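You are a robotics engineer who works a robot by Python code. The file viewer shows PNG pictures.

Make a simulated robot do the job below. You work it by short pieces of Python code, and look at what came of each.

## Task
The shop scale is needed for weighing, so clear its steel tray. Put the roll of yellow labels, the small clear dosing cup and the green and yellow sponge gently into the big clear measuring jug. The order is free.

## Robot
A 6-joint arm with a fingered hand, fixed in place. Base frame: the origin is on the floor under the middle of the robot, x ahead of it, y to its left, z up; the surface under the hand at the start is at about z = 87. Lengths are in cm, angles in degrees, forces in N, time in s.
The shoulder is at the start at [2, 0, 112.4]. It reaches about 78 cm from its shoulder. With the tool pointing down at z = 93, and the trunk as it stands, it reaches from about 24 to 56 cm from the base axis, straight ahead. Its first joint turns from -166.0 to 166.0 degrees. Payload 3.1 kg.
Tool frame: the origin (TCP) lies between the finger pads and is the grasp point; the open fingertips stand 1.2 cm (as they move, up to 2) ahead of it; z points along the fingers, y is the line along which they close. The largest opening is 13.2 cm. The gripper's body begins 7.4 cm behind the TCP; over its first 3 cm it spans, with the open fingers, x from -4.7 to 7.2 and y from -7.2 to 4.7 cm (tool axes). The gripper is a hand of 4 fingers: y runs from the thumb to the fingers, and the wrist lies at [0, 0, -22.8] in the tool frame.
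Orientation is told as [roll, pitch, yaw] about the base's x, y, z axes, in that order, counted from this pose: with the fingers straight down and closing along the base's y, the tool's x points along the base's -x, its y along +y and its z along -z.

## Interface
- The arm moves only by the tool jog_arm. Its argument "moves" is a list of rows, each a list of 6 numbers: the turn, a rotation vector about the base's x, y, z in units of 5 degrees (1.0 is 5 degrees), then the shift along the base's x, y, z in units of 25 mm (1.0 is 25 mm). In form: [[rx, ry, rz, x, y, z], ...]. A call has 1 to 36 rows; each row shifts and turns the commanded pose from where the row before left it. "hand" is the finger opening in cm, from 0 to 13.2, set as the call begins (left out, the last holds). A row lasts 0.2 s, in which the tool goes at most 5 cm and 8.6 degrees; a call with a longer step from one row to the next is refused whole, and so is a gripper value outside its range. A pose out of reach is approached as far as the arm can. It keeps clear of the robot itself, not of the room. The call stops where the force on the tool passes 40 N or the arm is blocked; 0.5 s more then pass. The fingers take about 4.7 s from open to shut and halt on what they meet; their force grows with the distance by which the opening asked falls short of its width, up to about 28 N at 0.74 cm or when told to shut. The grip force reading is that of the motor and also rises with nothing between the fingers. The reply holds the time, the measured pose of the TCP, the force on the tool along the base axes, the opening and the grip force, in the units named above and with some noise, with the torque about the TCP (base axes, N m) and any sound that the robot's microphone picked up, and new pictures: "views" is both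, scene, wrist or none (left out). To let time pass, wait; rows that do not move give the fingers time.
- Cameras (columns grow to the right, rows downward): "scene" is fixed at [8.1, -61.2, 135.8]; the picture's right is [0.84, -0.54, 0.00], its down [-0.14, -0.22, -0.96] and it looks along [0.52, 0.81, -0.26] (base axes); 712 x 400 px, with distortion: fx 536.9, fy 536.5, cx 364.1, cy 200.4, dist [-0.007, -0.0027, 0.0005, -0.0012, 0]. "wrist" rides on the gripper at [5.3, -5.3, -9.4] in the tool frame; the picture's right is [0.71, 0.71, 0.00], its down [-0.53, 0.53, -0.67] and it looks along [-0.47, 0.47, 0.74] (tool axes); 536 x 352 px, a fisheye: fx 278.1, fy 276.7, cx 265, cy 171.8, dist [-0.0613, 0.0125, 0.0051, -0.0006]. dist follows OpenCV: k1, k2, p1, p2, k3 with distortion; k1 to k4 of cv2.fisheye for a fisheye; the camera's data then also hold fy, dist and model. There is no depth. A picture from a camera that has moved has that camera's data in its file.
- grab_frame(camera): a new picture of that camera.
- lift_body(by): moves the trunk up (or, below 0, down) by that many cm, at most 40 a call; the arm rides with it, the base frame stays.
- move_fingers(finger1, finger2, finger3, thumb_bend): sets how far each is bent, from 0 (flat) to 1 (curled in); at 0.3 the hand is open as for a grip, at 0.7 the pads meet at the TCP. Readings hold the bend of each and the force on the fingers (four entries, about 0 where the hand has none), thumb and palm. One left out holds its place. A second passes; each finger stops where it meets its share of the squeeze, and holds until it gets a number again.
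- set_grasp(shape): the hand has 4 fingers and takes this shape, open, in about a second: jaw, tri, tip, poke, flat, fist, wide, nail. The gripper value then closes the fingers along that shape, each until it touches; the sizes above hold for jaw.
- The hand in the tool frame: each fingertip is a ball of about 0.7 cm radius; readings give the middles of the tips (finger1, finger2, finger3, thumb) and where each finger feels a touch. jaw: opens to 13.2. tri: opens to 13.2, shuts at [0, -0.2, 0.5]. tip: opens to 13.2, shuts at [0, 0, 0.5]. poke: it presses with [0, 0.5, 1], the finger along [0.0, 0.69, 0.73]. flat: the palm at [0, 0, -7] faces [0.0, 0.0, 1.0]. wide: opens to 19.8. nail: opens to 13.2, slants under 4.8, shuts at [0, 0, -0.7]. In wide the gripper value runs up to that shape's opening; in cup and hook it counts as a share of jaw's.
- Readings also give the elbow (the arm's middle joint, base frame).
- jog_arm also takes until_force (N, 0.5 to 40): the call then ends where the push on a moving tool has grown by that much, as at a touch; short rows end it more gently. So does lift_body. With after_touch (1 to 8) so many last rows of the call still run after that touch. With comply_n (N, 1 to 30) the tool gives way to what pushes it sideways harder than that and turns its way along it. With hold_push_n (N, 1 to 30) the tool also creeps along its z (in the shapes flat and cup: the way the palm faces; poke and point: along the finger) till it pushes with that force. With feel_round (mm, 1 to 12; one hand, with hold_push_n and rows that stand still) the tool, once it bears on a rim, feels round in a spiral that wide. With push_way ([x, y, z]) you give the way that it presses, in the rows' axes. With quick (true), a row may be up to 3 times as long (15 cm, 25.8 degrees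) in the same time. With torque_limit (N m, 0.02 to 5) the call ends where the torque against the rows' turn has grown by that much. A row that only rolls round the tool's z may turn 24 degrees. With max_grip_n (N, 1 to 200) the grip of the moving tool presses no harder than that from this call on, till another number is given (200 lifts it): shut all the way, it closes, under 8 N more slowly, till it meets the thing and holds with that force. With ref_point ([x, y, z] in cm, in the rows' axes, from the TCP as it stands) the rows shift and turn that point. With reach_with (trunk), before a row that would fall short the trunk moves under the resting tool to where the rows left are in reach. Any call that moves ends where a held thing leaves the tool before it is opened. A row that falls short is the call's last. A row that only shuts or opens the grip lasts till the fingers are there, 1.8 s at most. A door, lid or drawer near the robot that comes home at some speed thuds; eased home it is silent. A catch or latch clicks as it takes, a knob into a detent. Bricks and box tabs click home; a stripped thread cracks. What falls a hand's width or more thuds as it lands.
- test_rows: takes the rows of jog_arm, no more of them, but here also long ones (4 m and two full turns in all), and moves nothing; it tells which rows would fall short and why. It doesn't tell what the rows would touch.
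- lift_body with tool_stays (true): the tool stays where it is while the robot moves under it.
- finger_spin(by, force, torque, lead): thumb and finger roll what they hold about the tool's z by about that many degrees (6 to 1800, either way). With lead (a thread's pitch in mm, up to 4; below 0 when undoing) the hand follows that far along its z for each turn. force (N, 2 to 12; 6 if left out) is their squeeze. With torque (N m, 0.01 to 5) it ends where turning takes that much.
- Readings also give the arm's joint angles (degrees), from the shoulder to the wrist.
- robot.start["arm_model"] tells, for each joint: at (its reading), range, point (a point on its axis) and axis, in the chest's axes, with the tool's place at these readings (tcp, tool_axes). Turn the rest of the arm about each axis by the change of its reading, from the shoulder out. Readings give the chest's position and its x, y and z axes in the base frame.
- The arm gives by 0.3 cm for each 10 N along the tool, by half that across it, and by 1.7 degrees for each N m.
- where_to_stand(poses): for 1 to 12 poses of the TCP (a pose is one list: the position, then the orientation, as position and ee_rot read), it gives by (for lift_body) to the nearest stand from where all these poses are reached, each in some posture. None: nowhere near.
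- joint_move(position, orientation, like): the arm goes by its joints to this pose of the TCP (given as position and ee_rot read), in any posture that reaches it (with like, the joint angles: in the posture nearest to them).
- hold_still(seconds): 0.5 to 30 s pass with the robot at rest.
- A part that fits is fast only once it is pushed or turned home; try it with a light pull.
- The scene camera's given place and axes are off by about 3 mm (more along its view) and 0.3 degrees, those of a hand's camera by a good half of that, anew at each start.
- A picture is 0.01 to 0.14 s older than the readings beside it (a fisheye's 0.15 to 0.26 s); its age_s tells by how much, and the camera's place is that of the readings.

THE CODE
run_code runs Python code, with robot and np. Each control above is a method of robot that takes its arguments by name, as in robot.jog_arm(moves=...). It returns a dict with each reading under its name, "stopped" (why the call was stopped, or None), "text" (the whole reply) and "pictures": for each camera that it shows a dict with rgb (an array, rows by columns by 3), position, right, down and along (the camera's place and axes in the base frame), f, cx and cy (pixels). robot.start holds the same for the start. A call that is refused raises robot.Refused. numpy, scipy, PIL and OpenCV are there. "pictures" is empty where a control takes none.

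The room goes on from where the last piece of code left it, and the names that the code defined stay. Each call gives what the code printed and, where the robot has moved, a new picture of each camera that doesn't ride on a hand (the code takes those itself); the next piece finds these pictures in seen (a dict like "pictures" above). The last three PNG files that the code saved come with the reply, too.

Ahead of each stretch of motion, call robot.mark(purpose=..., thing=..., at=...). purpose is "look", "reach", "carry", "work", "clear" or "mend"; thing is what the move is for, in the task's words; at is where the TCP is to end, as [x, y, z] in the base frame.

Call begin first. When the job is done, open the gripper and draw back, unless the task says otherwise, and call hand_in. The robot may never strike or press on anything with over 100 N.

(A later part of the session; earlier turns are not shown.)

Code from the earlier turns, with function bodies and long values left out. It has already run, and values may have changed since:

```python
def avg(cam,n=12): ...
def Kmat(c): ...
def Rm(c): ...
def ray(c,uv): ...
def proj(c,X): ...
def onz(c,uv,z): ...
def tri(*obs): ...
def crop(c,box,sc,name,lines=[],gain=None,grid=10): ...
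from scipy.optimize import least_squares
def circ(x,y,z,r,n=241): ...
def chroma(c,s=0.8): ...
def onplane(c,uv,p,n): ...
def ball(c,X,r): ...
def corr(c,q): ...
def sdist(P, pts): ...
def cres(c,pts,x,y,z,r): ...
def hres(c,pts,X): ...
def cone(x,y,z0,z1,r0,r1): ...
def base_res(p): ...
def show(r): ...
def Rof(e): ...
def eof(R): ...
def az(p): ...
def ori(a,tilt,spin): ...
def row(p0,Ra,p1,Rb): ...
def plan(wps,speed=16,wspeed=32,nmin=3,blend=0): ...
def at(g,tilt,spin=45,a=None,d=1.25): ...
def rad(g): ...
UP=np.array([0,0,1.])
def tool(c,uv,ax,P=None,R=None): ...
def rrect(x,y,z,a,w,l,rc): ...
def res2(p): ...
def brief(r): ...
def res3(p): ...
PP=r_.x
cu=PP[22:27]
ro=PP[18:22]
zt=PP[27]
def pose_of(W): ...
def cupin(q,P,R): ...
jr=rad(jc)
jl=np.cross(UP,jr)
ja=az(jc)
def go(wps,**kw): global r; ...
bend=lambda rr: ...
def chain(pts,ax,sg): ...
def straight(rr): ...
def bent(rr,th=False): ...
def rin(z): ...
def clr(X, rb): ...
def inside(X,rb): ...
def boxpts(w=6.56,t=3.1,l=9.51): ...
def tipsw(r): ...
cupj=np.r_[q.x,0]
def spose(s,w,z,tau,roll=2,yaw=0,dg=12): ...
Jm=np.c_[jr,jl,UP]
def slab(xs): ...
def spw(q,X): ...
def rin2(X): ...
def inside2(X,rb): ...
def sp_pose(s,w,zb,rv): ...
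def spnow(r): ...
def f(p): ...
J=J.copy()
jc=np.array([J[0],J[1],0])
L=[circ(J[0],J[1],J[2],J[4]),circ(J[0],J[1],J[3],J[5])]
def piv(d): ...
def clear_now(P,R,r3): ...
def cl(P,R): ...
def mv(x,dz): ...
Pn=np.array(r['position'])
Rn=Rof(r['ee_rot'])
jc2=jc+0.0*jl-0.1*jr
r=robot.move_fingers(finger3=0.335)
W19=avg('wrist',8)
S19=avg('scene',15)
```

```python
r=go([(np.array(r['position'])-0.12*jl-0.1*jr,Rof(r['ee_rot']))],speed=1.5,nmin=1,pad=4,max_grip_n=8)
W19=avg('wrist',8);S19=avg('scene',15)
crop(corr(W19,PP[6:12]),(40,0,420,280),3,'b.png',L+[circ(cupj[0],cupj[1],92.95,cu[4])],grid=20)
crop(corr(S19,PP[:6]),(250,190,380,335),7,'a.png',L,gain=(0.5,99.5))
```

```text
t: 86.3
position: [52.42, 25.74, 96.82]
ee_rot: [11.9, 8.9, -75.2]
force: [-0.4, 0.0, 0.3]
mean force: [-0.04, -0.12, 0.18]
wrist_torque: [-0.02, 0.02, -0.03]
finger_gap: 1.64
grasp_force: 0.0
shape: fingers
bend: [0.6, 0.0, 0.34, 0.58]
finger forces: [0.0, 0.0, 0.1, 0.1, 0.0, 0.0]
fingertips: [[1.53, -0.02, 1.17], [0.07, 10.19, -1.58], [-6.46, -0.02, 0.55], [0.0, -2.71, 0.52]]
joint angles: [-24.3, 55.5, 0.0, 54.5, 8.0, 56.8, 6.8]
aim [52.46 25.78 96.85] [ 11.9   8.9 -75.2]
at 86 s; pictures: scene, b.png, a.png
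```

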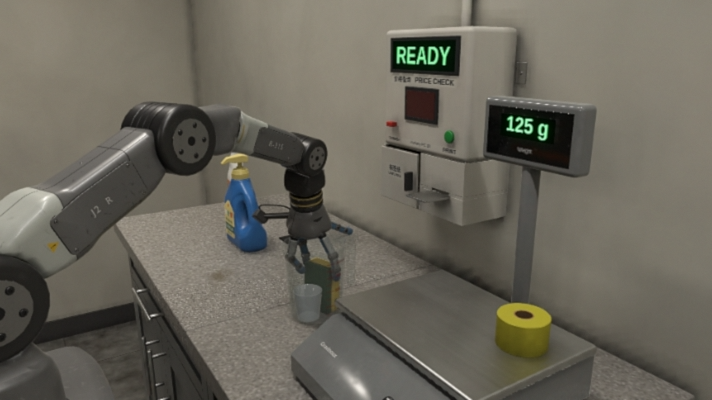

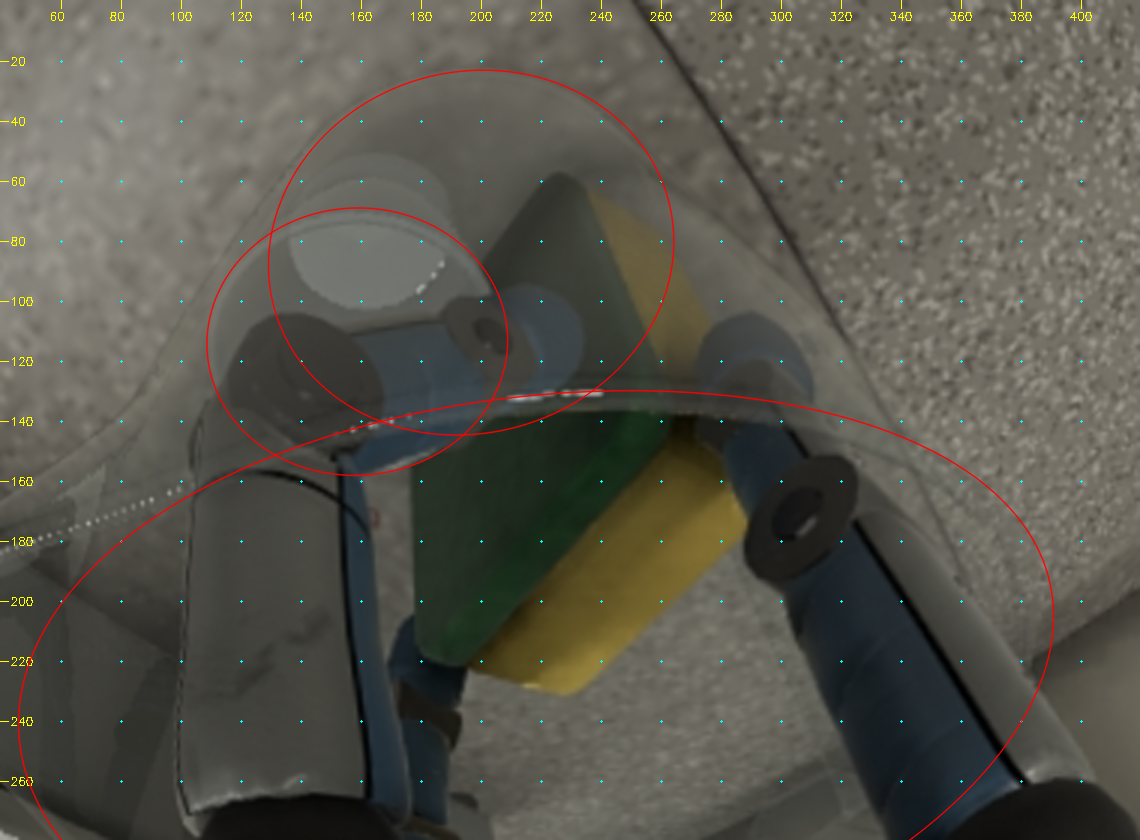

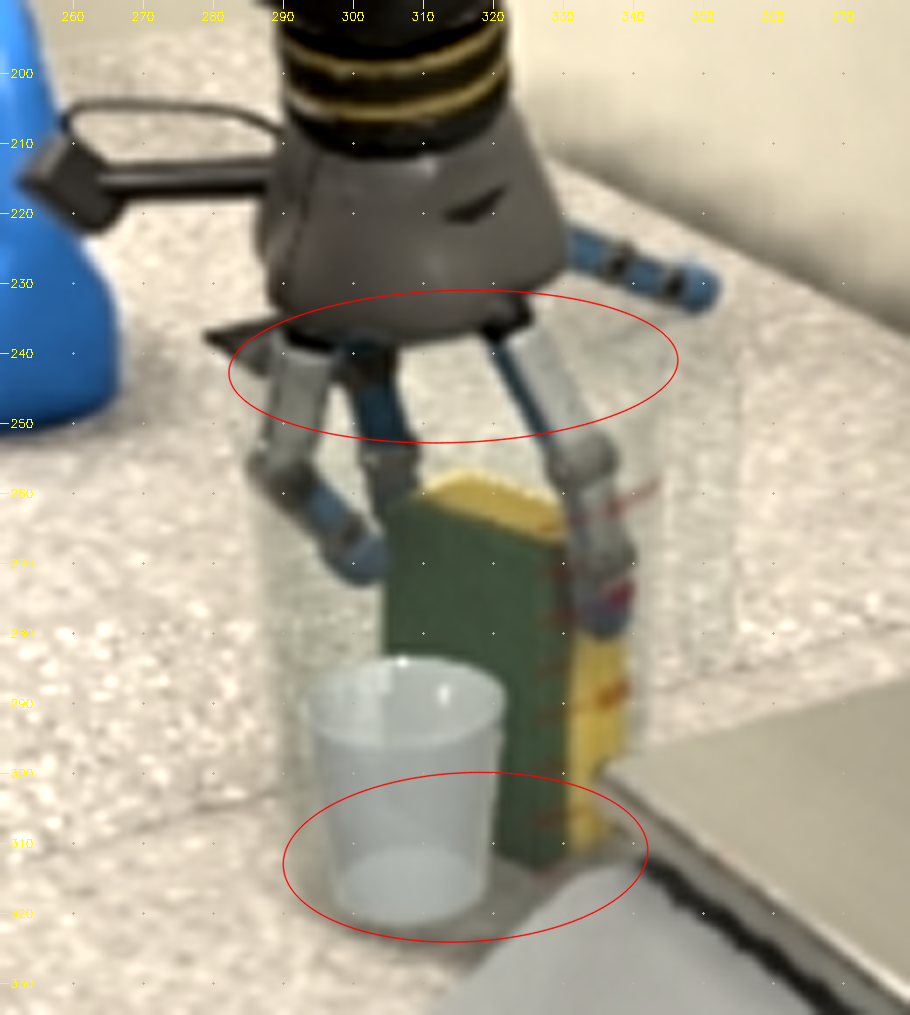

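```python
Pn=np.array(r['position']);Rn=Rof(r['ee_rot']);piv0=Pn+Rn@[-2.4,0,.9]
jc2=jc+0.15*jl-0.15*jr
F3b=np.array([[3.4,-7.3],[6.2,-3.9],[6.55,-1.1],[6.46,.55]])
print(cl(Pn,Rn),cl(*mv(np.array([-.1,0,0,0,0]),2.0)))
r=go([mv(np.array([-.1,0,0,0,0]),1.8)],speed=2.5)
W19=avg('wrist',8);S19=avg('scene',15)
crop(corr(W19,PP[6:12]),(40,0,420,280),3,'b.png',L+[circ(cupj[0],cupj[1],92.95,cu[4])],grid=20)
crop(corr(S19,PP[:6]),(250,190,380,335),7,'a.png',L,gain=(0.5,99.5))
```

```text
[-0.1   0.06  0.23  1.53  0.84] [0.08 0.2  0.36 3.31 2.57]
t: 87.6
position: [52.3, 25.68, 98.65]
ee_rot: [11.9, 8.9, -75.2]
force: [0.1, 0.3, 1.0]
wrist_torque: [0.0, 0.01, -0.06]
finger_gap: 1.64
grasp_force: 0.0
shape: fingers
bend: [0.59, 0.0, 0.33, 0.58]
finger forces: [0.0, 0.0, 0.0, 0.0, 0.0, 0.0]
fingertips: [[1.53, -0.02, 1.17], [0.07, 10.19, -1.58], [-6.85, 0.1, 0.54], [0.0, -2.71, 0.52]]
joint angles: [-24.3, 54.1, 0.0, 53.3, 7.7, 59.4, 7.2]
aim [52.33 25.7  98.62] [ 11.9   8.9 -75.2]
at 88 s; pictures: scene, b.png, a.png
```

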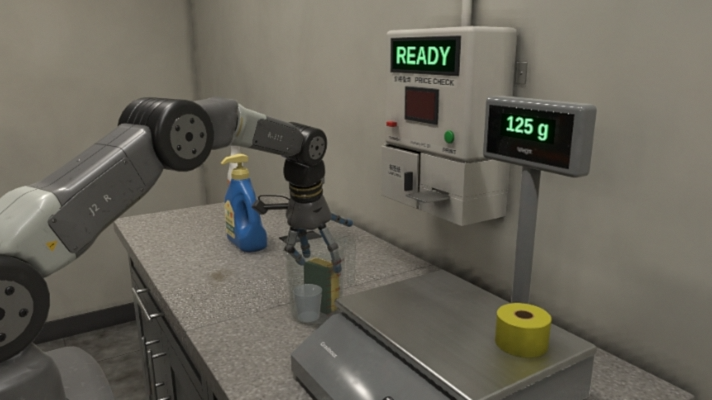

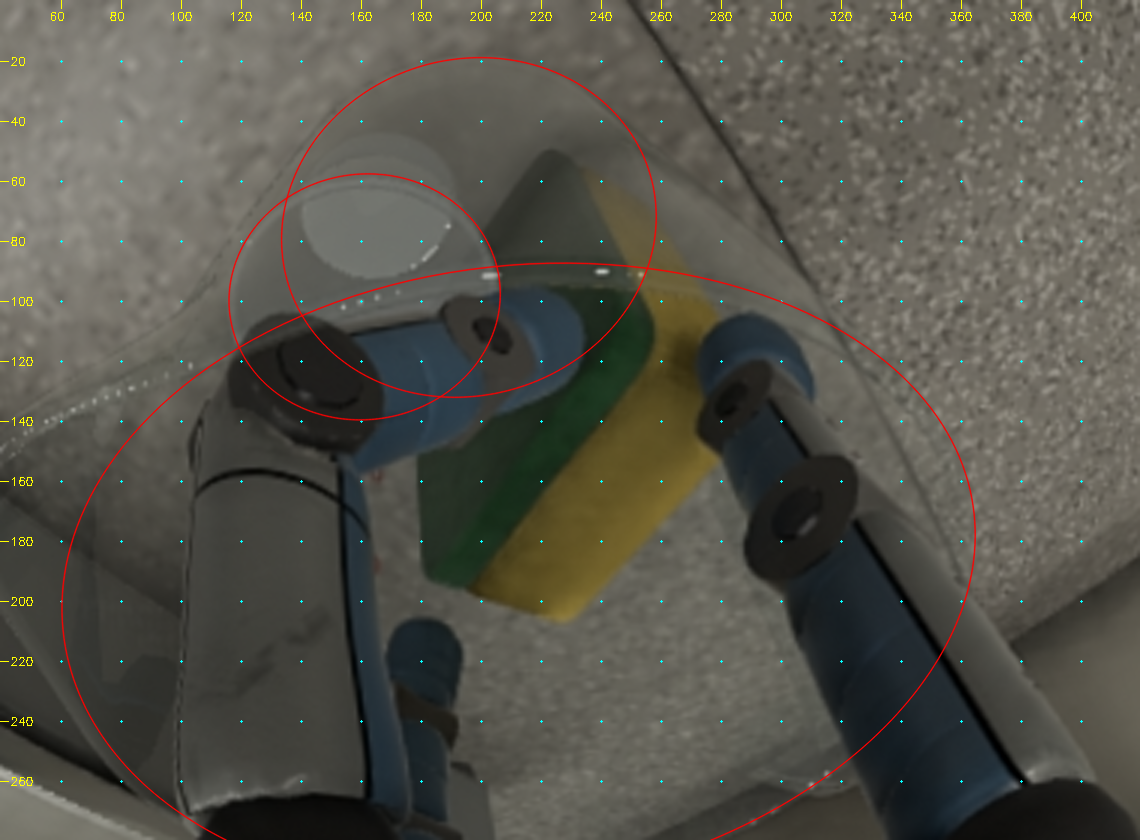

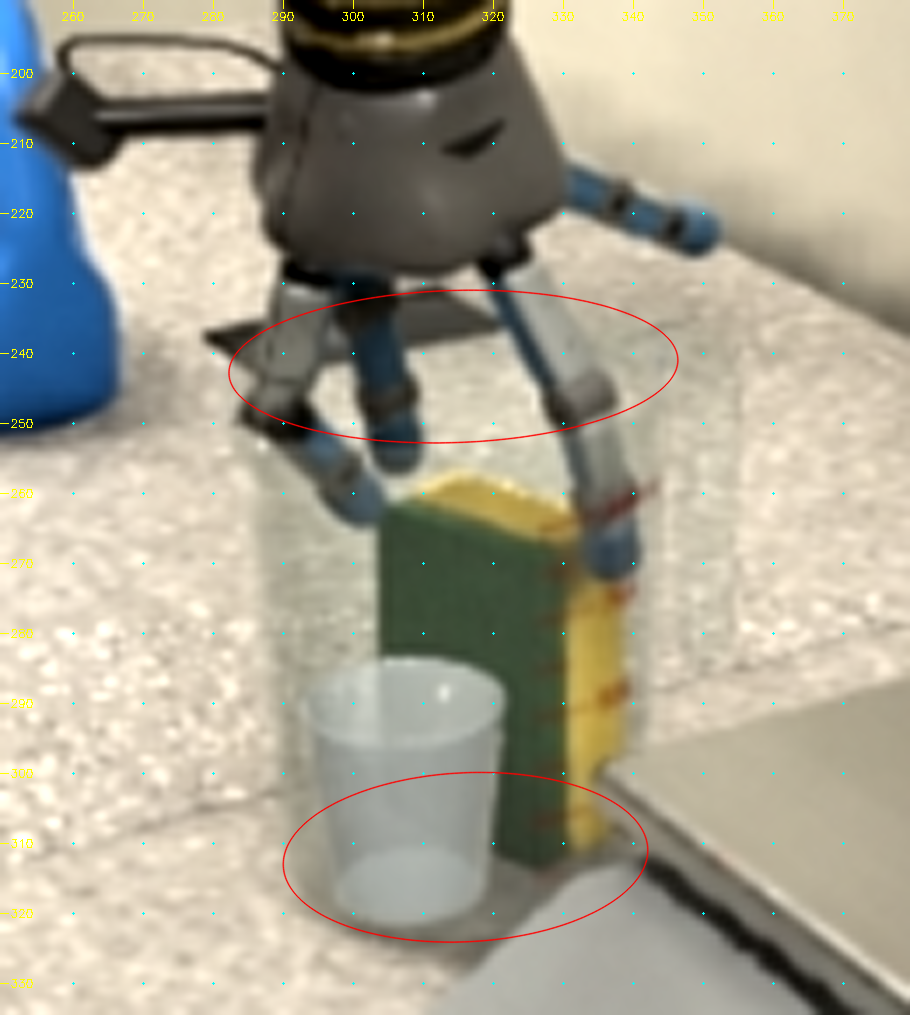

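```python
Pn=np.array(r['position']);Rn=Rof(r['ee_rot']);piv0=Pn+Rn@[-2.6,0,.9]
r=go([mv(np.array([-.45,0.1,0,0,1]),2.5),mv(np.array([-.9,0.1,-2,0,3]),7.0)],speed=6)
W20=avg('wrist',25);S20=avg('scene',20);r20=r
gr=np.array([ro[0],ro[1],ro[2]-0.9]);ar=az(gr)
robot.mark(purpose='reach',thing='roll of yellow labels',at=[float(v) for v in at(gr,21.5,-90,d=1.3)[0]])
print(tipsw(r))
assert tipsw(r)[:,2].min()>102.8
r=robot.move_fingers(finger1=0.25,finger3=0.25,thumb_bend=0.42)
r=go([at([55.5,0,108],17,-90,0,1.3),at(gr+5.2*UP-1.0*rad(gr),22.5,-90,ar,1.3)],speed=17,pad=1)
print(tipsw(r))
W21=avg('wrist',12);S21=avg('scene',10)
crop(corr(W21,PP[6:12]),(60,0,440,260),3,'c.png',[circ(*ro),circ(ro[0],ro[1],zt,ro[3])],grid=20)
crop(corr(W20,PP[6:12]),(80,0,360,220),4,'b.png',L,grid=20)
crop(corr(S21,PP[:6]),(260,215,370,335),8,'a.png',L,gain=(0.5,99.5))
```

```text
t: 89.5
position: [51.3, 25.37, 105.51]
ee_rot: [11.9, 6.9, -72.2]
force: [-0.1, -0.1, 0.1]
wrist_torque: [0.01, 0.0, 0.01]
finger_gap: 1.67
grasp_force: 0.0
shape: fingers
bend: [0.59, 0.0, 0.33, 0.58]
finger forces: [0.0, 0.0, 0.1, 0.1, 0.0, 0.0]
fingertips: [[1.58, -0.02, 1.25], [0.07, 10.19, -1.58], [-6.85, 0.1, 0.54], [0.0, -2.71, 0.52]]
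joint angles: [-25.1, 49.1, 0.0, 47.9, 5.6, 70.2, 6.7]
aim [ 51.3   25.39 105.56] [ 12.2    6.92 -72.16]
[[ 51.    27.08 104.48]
 [ 60.6   27.97 109.14]
 [ 53.56  19.02 104.18]
 [ 48.84  24.71 104.45]]
t: 95.6
position: [60.4, -17.41, 107.07]
ee_rot: [22.9, -0.1, -106.4]
force: [0.4, 0.0, -0.2]
wrist_torque: [0.0, -0.01, 0.0]
finger_gap: 7.06
grasp_force: 0.2
shape: fingers
bend: [0.29, 0.0, 0.25, 0.4]
finger forces: [0.1, 0.0, 0.0, 0.1, 0.0, 0.0]
fingertips: [[7.28, -0.07, 0.48], [0.07, 10.19, -1.58], [-7.74, 0.0, 0.28], [-0.01, -4.45, 0.08]]
joint angles: [16.6, 57.7, 0.0, 30.7, 0.0, 68.6, -0.3]
aim [ 60.35 -17.44 107.15] [  22.5     0.   -106.63]
[[ 62.57 -10.46 106.59]
 [ 68.84 -19.81 112.49]
 [ 58.32 -24.87 106.83]
 [ 56.49 -16.27 105.26]]
at 96 s; pictures: scene, c.png, b.png, a.png
```

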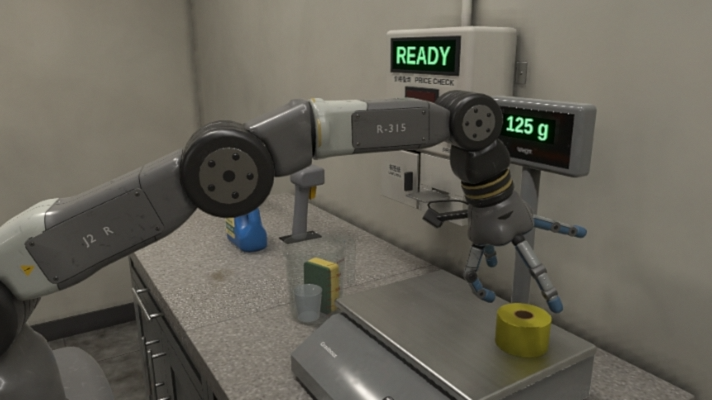

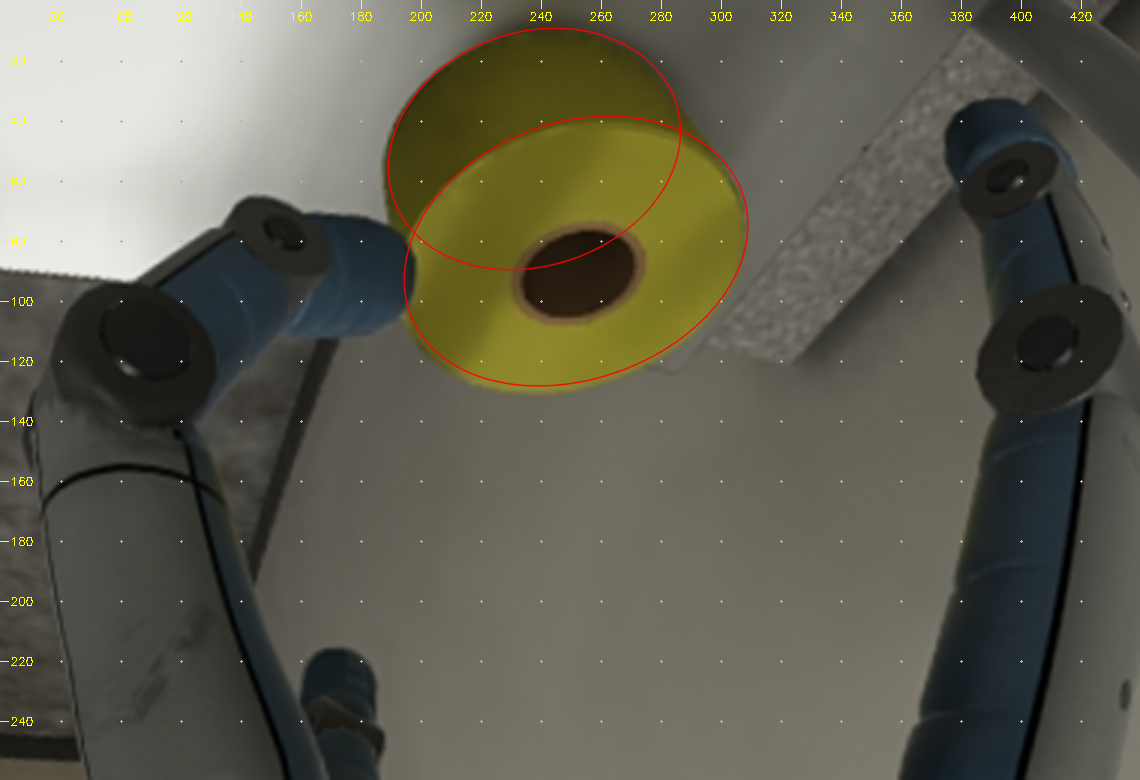

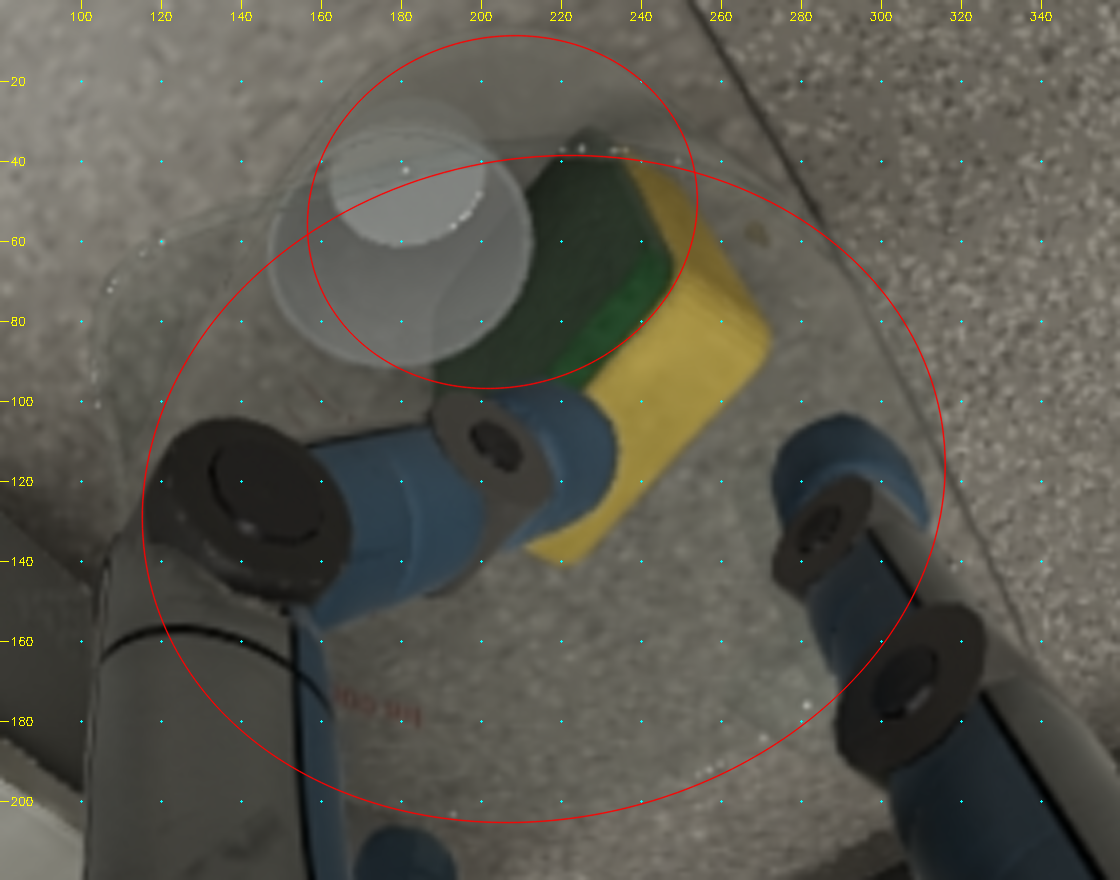

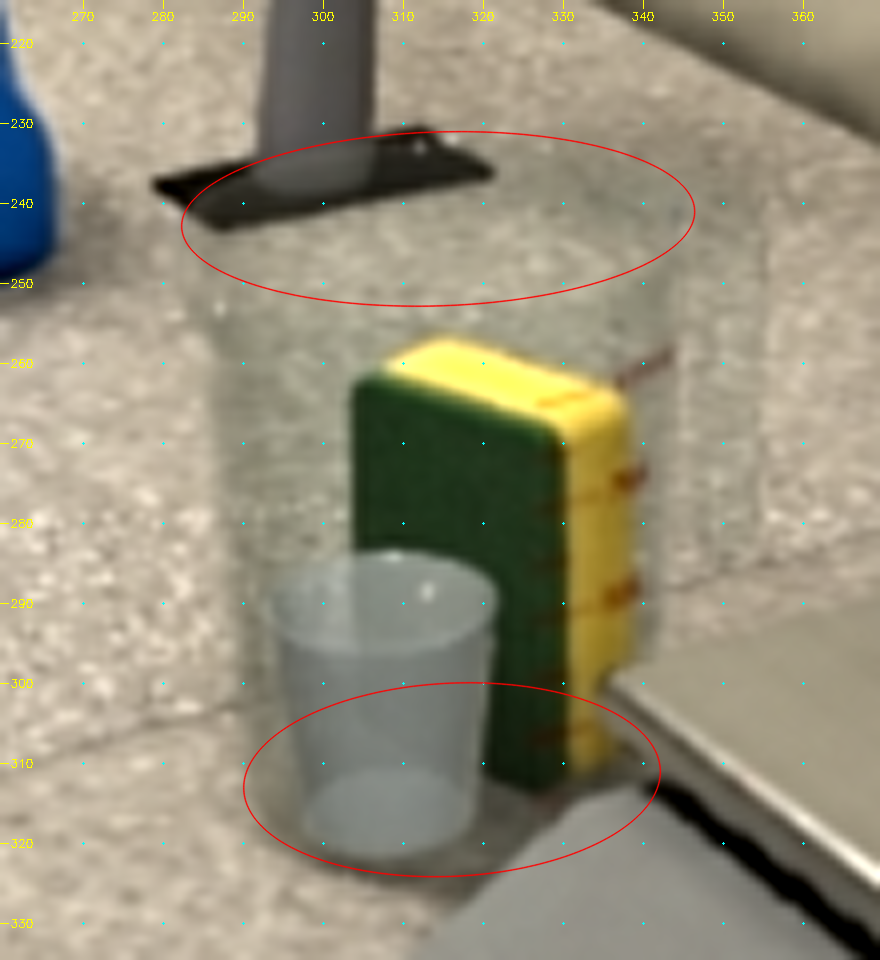

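```python
Wc=corr(W21,PP[6:12])
q=least_squares(lambda p:cres(Wc,[(308,78),(262,40),(220,53),(197,111),(238,131),(285,113)],p[0],p[1],ro[2],ro[3]),ro[:2]);print(q.x,q.fun)
gr=np.array([*(0.6*q.x+0.4*ro[:2]),ro[2]-0.95]);ar=az(gr)
r=go([at(gr+1.6*UP-0.35*rad(gr),21.8,-90,ar,1.3),at(gr,21.5,-90,ar,1.3)],speed=5.5,max_grip_n=9)
print(tipsw(r),gr)
r=robot.move_fingers(finger1=0.70,finger3=0.70);brief(r);print(tipsw(r))
W22=avg('wrist',8);S22=avg('scene',10)
crop(corr(W22,PP[6:12]),(60,0,440,260),3,'c.png',[circ(*ro),circ(ro[0],ro[1],zt,ro[3])],grid=20)
crop(S22,(450,220,610,370),6,'a.png',gain=(0.5,99.5))
Wc=corr(W20,PP[6:12]);Sc=corr(S21,PP[:6])
def f(q):
    A=spw(q,slab([-1.5,1.5]));G=spw(q,slab([-1.5,-0.85]))
    return np.r_[hres(Wc,[(227,31.5),(213,46),(245,42),(272.5,85),(250,111),(222,141),(188,85)],A)/2,
      hres(Wc,[(247,64),(235,87)],G)/2,
      hres(Sc,[(303.7,266),(304,282),(315,256.8),(330,261.3),(338.3,268),(338.8,295),(327,313.3)],A),hres(Sc,[(330.5,275),(331,305)],G)]
q=least_squares(f,[1.7,0,92.4,4,0,0]);print(q.x,q.fun);SQ=q.x
print([Jm.T@(spw(SQ,np.array([[0,w,4.73]]))[0]-jc) for w in(-2.4,0,2.4)])
crop(chroma(Wc),(80,0,360,220),4,'b.png',L,gain=(8,70),grid=20)
```

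```text
[ 61.77 -18.03] [-0.88 -0.62  0.15 -0.48 -1.3   0.76]
t: 97.5
position: [61.23, -17.98, 102.04]
ee_rot: [21.5, 0.1, -106.7]
force: [-0.4, 0.5, -0.2]
wrist_torque: [0.01, 0.0, -0.01]
finger_gap: 7.36
grasp_force: 0.1
shape: fingers
bend: [0.25, 0.0, 0.25, 0.4]
finger forces: [0.1, 0.0, 0.0, 0.0, 0.0, 0.0]
fingertips: [[7.76, 0.06, 0.36], [0.07, 10.19, -1.58], [-7.74, 0.0, 0.28], [-0.04, -4.16, -0.25]]
joint angles: [16.9, 65.3, 0.0, 26.3, 0.3, 66.9, -0.3]
aim [ 61.32 -17.83 101.9 ] [  21.5     0.   -106.72]
[[ 63.64 -10.6  101.74]
 [ 69.77 -20.48 107.24]
 [ 59.1  -25.42 101.77]
 [ 57.42 -16.88 100.75]] [ 61.78 -17.97 100.69]
t: 98.8
position: [61.24, -17.95, 102.06]
ee_rot: [21.5, 0.0, -106.7]
force: [0.3, -0.2, -0.1]
mean force: [0.0, 0.13, -0.08]
wrist_torque: [0.01, -0.03, 0.02]
finger_gap: 5.66
grasp_force: 0.1
shape: fingers
bend: [0.39, 0.0, 0.39, 0.42]
finger forces: [0.1, 0.0, 0.1, 0.0, 0.0, 0.0]
fingertips: [[5.7, 0.01, 0.9], [0.07, 10.19, -1.58], [-5.71, 0.0, 0.86], [0.08, -4.2, 0.01]]
joint angles: [16.9, 65.3, 0.0, 26.3, 0.3, 66.9, -0.3]
[[ 63.2  -12.59 101.23]
 [ 69.79 -20.44 107.26]
 [ 59.9  -23.51 101.26]
 [ 57.52 -16.75 100.51]]
[ 1.65 -0.   92.12  1.    0.38 -5.45] [-0.31 -0.38 -0.6  -0.46  0.66  0.13 -0.22  0.1   0.08  0.73  0.85 -0.44
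 -0.12  0.41 -0.24  0.28  0.09 -0.52]
[array([ 1.45, -2.48, 96.8 ]), array([ 1.67, -0.09, 96.85]), array([ 1.9 ,  2.3 , 96.89])]
at 99 s; pictures: scene, c.png, a.png, b.png
```

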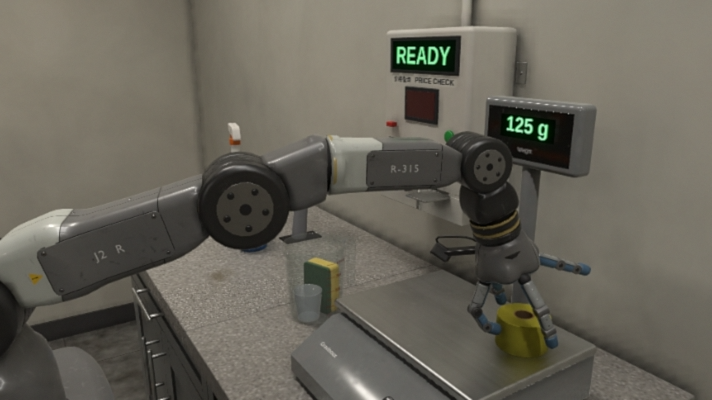

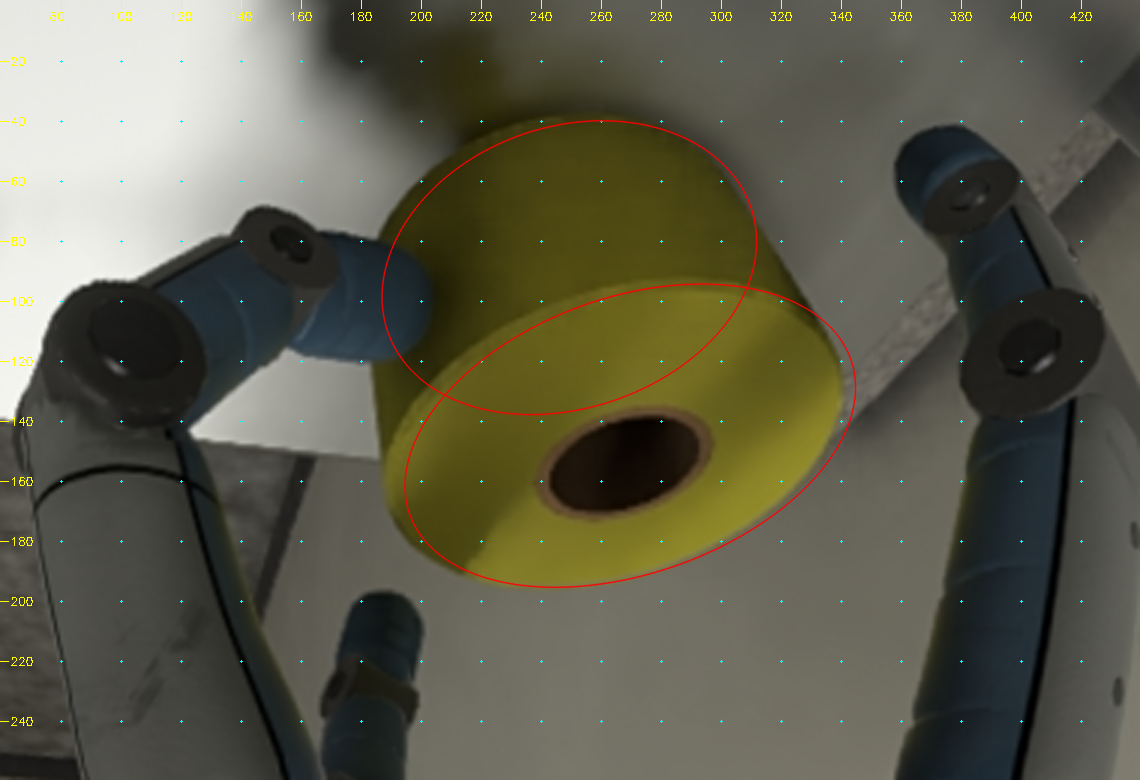

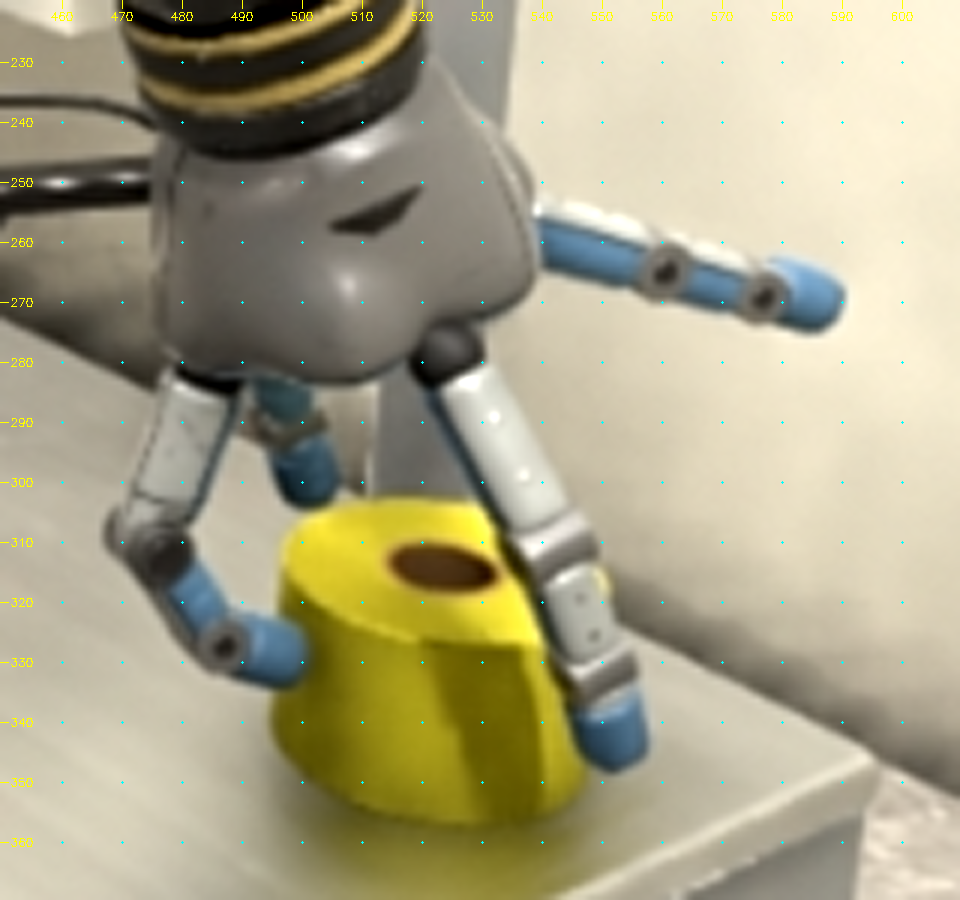

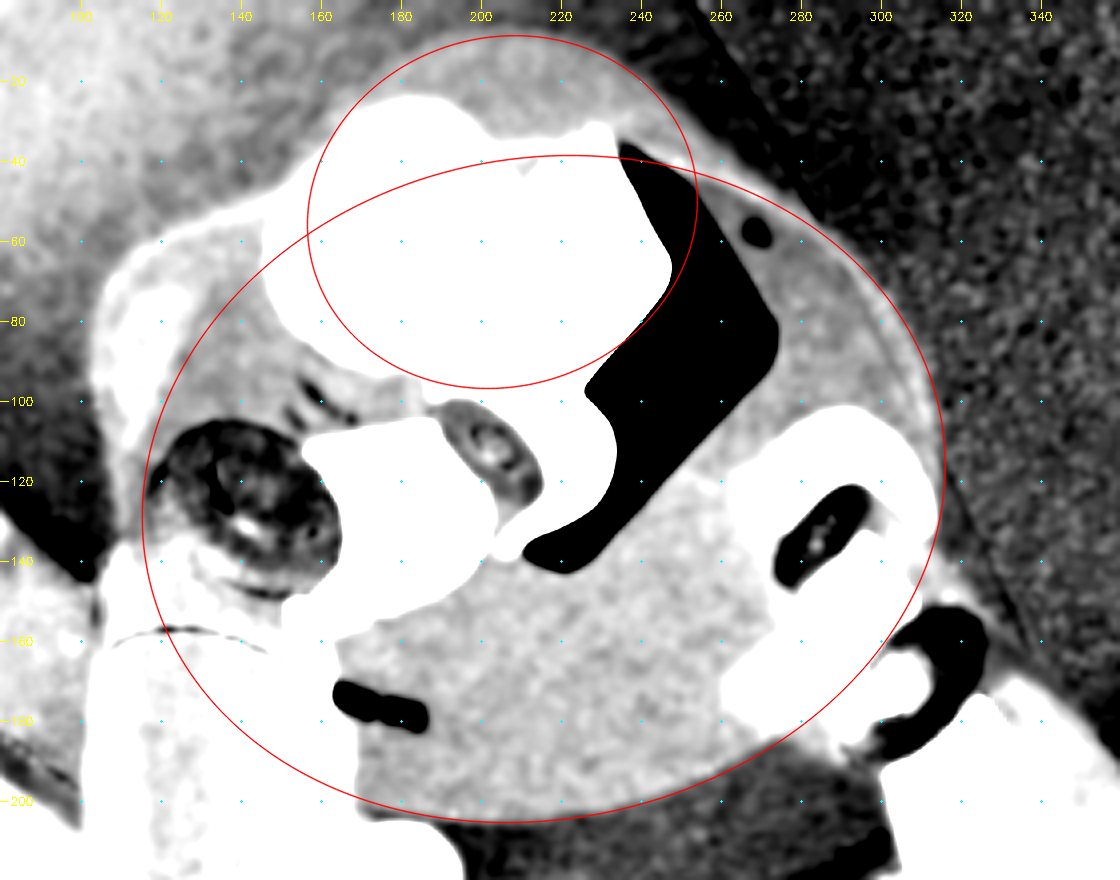

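```python
r=robot.jog_arm(moves=[[0,0,0,0.01,0,-0.12]]+[[0]*6]*6);brief(r);print(tipsw(r))
W22=avg('wrist',8);S22=avg('scene',10)
crop(corr(W22,PP[6:12]),(60,0,440,260),3,'c.png',[circ(*ro),circ(ro[0],ro[1],zt,ro[3])],grid=20)
crop(S22,(450,220,610,370),6,'a.png',gain=(0.5,99.5))
```

```text
t: 100.4
position: [61.35, -18.01, 101.63]
ee_rot: [21.5, 0.0, -106.7]
force: [0.3, 0.6, 1.3]
mean force: [0.2, 0.27, 0.38]
wrist_torque: [0.0, -0.02, -0.03]
finger_gap: 4.97
grasp_force: 2.8
shape: fingers
bend: [0.49, 0.0, 0.5, 0.41]
finger forces: [2.8, 0.0, 2.9, 0.0, 0.1, 0.1]
fingertips: [[3.99, 0.04, 1.08], [0.07, 10.19, -1.58], [-3.8, -0.12, 0.98], [0.03, -5.1, 0.48]]
touch: [[3.53, 0.02, 1.03], -, [-3.28, 0.02, 0.96], -]
joint angles: [16.9, 65.1, 0.0, 27.3, 0.3, 66.0, -0.3]
[[ 62.91 -14.31 100.64]
 [ 69.9  -20.5  106.83]
 [ 60.5  -21.72 100.67]
 [ 56.98 -16.67  99.31]]
at 100 s; pictures: scene, c.png, a.png
```

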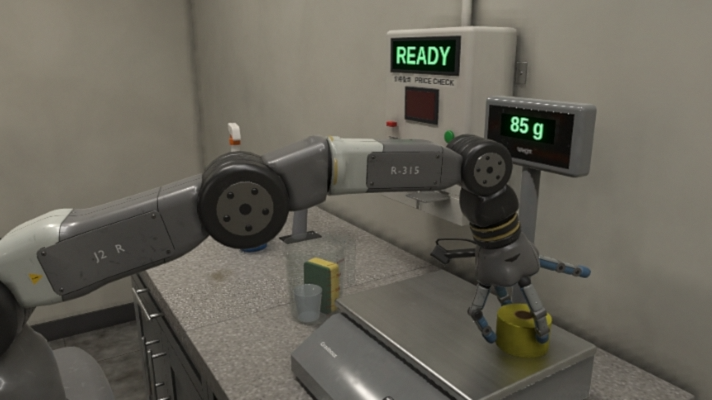

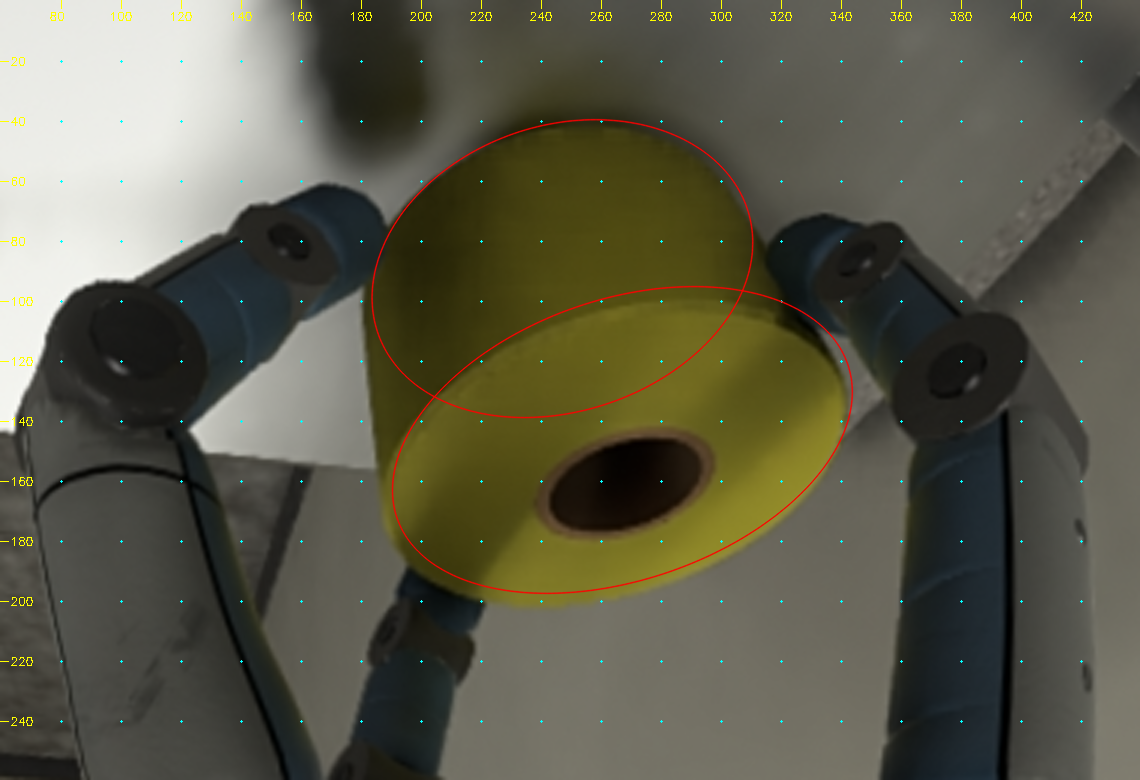

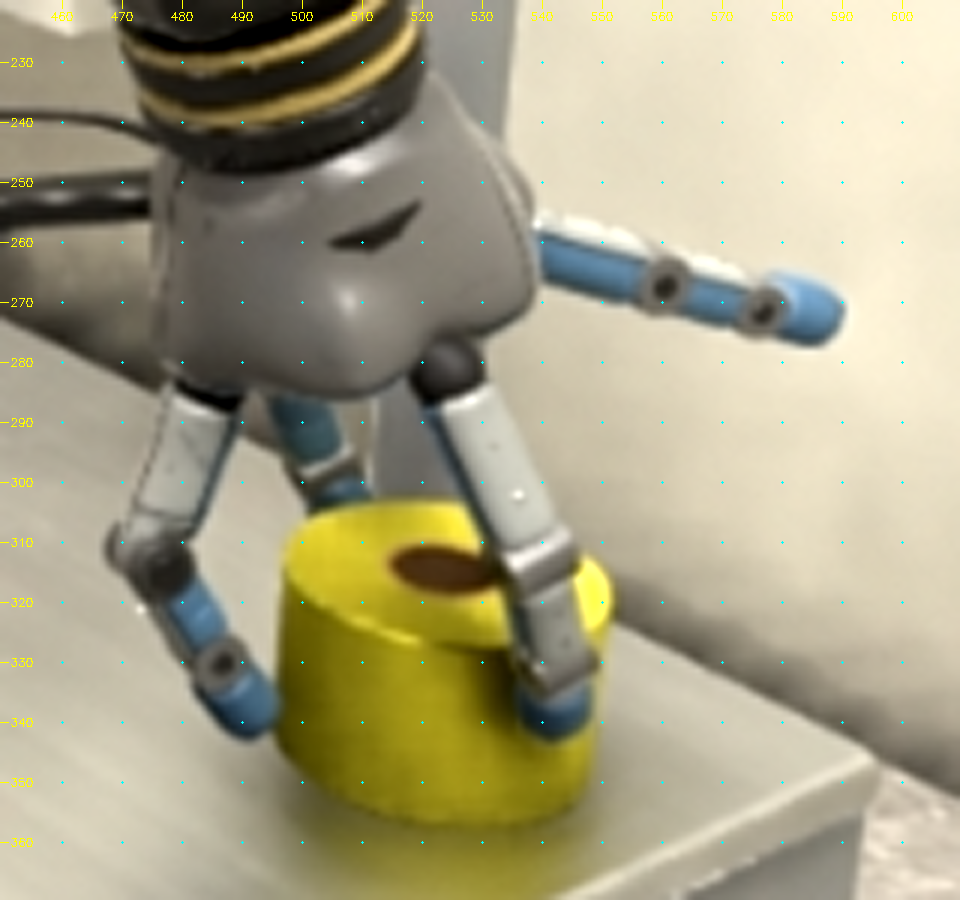

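```python
q=least_squares(lambda p:cres(corr(W20,PP[6:12]),[(210,35),(262,44),(298,70),(314.5,112),(262,192),(215,204),(180,204)],p[0],p[1],101.55,6.0),J[:2]);print(q.x,q.fun)
spt=jc+1.67*jr-0.05*jl
J[:2]=q.x;jc=np.array([J[0],J[1],0]);L=[circ(J[0],J[1],J[2],J[4]),circ(J[0],J[1],101.55,6.0)]
print('sponge top centre',Jm.T@(spt-jc))
gp=jc+1.45*jr+100.1*UP
robot.mark(purpose='carry',thing='roll of yellow labels',at=[float(v) for v in at(gp,21.5,-90,ja,1.03)[0]])
g0=np.array(r['position'])+1.03*Rof(r['ee_rot'])[:,2]
r=go([at(g0+2.2*UP-0.6*rad(g0),21.5,-90,ar,1.03)],speed=3,pre=2,max_grip_n=15)
W23=avg('wrist',8);S23=avg('scene',10)
crop(corr(W23,PP[6:12]),(60,0,440,260),3,'c.png',grid=20)
crop(S23,(450,205,610,370),6,'a.png',gain=(0.5,99.5))
```

```text
[51.6  22.97] [-1.09  0.08  0.06 -0.18 -1.16  0.34 -1.61]
sponge top centre [ 1.83 -0.02  0.  ]
t: 102.1
position: [60.88, -17.71, 103.92]
ee_rot: [21.5, 0.0, -106.7]
force: [0.3, 0.0, -1.0]
wrist_torque: [-0.03, 0.02, -0.01]
finger_gap: 5.07
grasp_force: 3.0
shape: fingers
bend: [0.49, 0.0, 0.5, 0.4]
finger forces: [2.8, 0.0, 2.8, 0.0, 0.1, 0.0]
fingertips: [[3.99, 0.04, 1.08], [0.04, 9.86, -1.17], [-3.8, -0.12, 0.98], [-0.05, -5.3, 0.49]]
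touch: [[3.46, 0.03, 0.99], -, [-3.27, 0.0, 0.96], -]
joint angles: [16.9, 61.9, 0.0, 28.9, 0.3, 67.6, -0.3]
aim [ 60.78 -17.84 103.83] [  21.5     0.   -106.72]
at 102 s; pictures: scene, c.png, a.png
```

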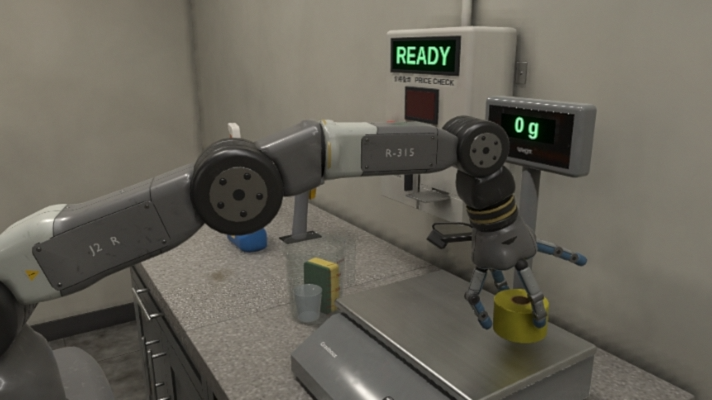

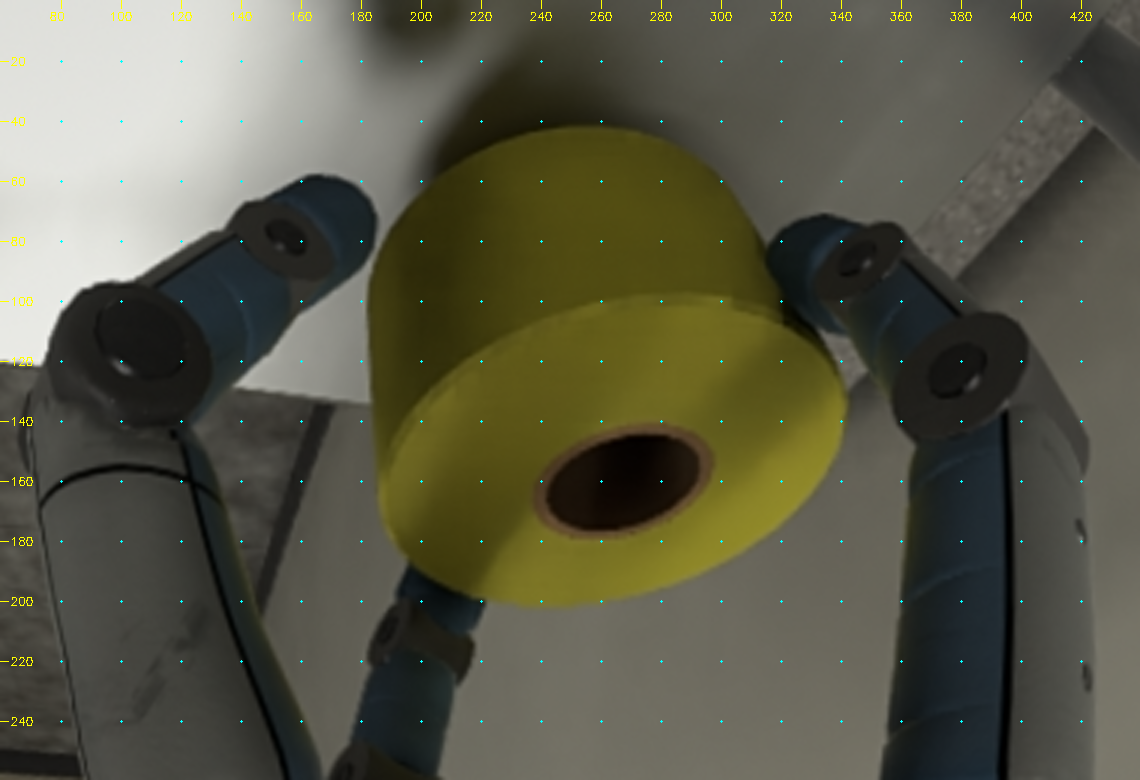

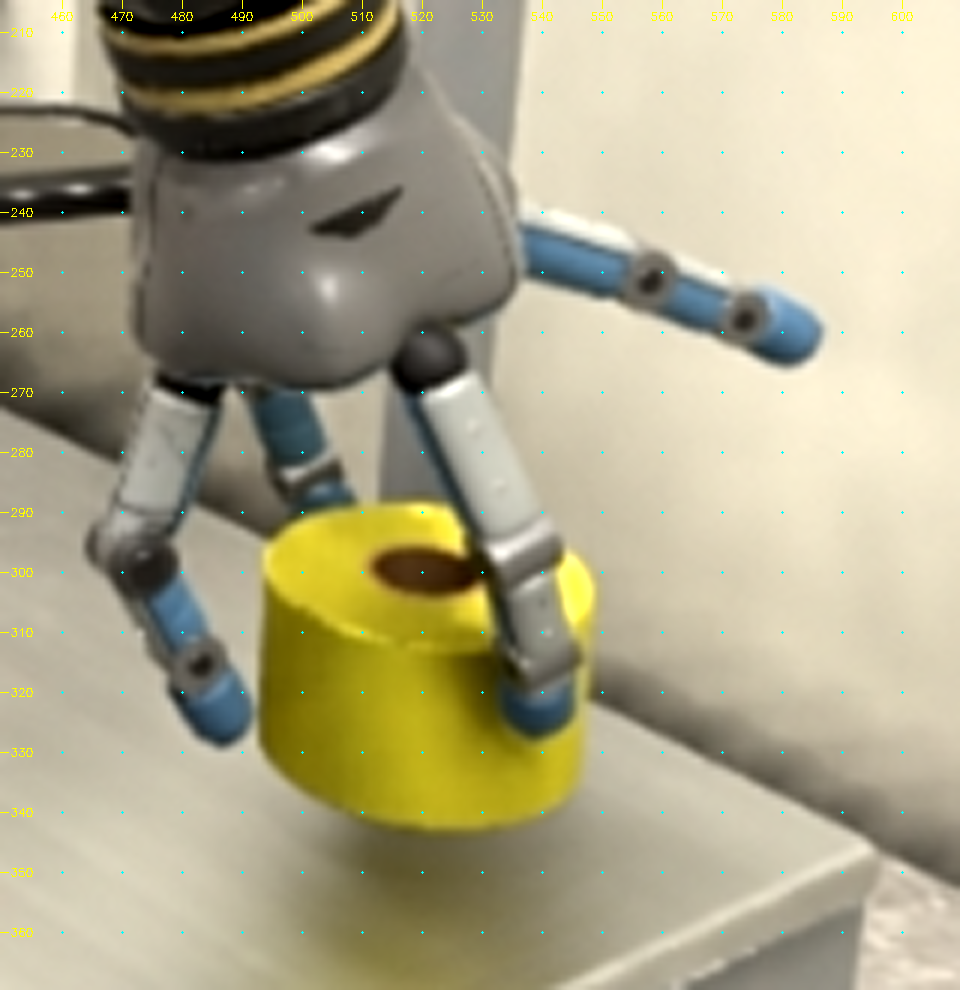

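```python
print([tool(corr(W23,PP[6:12]),uv,1,np.array(r['position']),Rof(r['ee_rot'])) for uv in [(378,140),(348,97)]])
r=go([at([56.5,0,105.6],21.5,-90,0,1.03),at(gp+6.0*UP,21.5,-90,ja,1.03)],speed=13,pad=1)
W24=avg('wrist',25);S24=avg('scene',20);r24=r
g0=np.array(r['position'])+Rof(r['ee_rot'])@[0.1,0,1.03]
LR=[circ(g0[0],g0[1],g0[2]+.98,ro[3]),circ(g0[0],g0[1],g0[2]-3.23,ro[3])]
crop(corr(W24,PP[6:12]),(80,0,420,240),4,'c.png',L+LR,grid=20)
crop(corr(S24,PP[:6]),(250,160,380,335),6,'a.png',L+LR,gain=(0.5,99.5))
print(Jm.T@(g0-jc))
```

```text
[array([ 4.53,  0.  , -3.16]), array([ 4.34,  0.  , -0.13])]
t: 107.5
position: [52.47, 23.46, 107.11]
ee_rot: [21.7, 0.1, -65.2]
force: [-1.2, -0.1, -0.7]
wrist_torque: [0.02, -0.01, -0.02]
finger_gap: 5.07
grasp_force: 2.8
shape: fingers
bend: [0.49, 0.0, 0.5, 0.4]
finger forces: [2.9, 0.1, 2.8, 0.1, 0.1, 0.1]
fingertips: [[3.99, 0.04, 1.08], [0.04, 9.86, -1.17], [-3.8, -0.12, 0.98], [-0.05, -5.3, 0.49]]
touch: [[3.52, -0.04, 1.03], -, [-3.26, 0.0, 1.05], -]
joint angles: [-24.8, 39.2, 0.0, 64.4, 0.1, 54.7, 0.0]
aim [ 52.57  23.42 107.06] [ 21.5    0.   -65.22]
[  1.38   0.18 106.15]
at 108 s; pictures: scene, c.png, a.png
```

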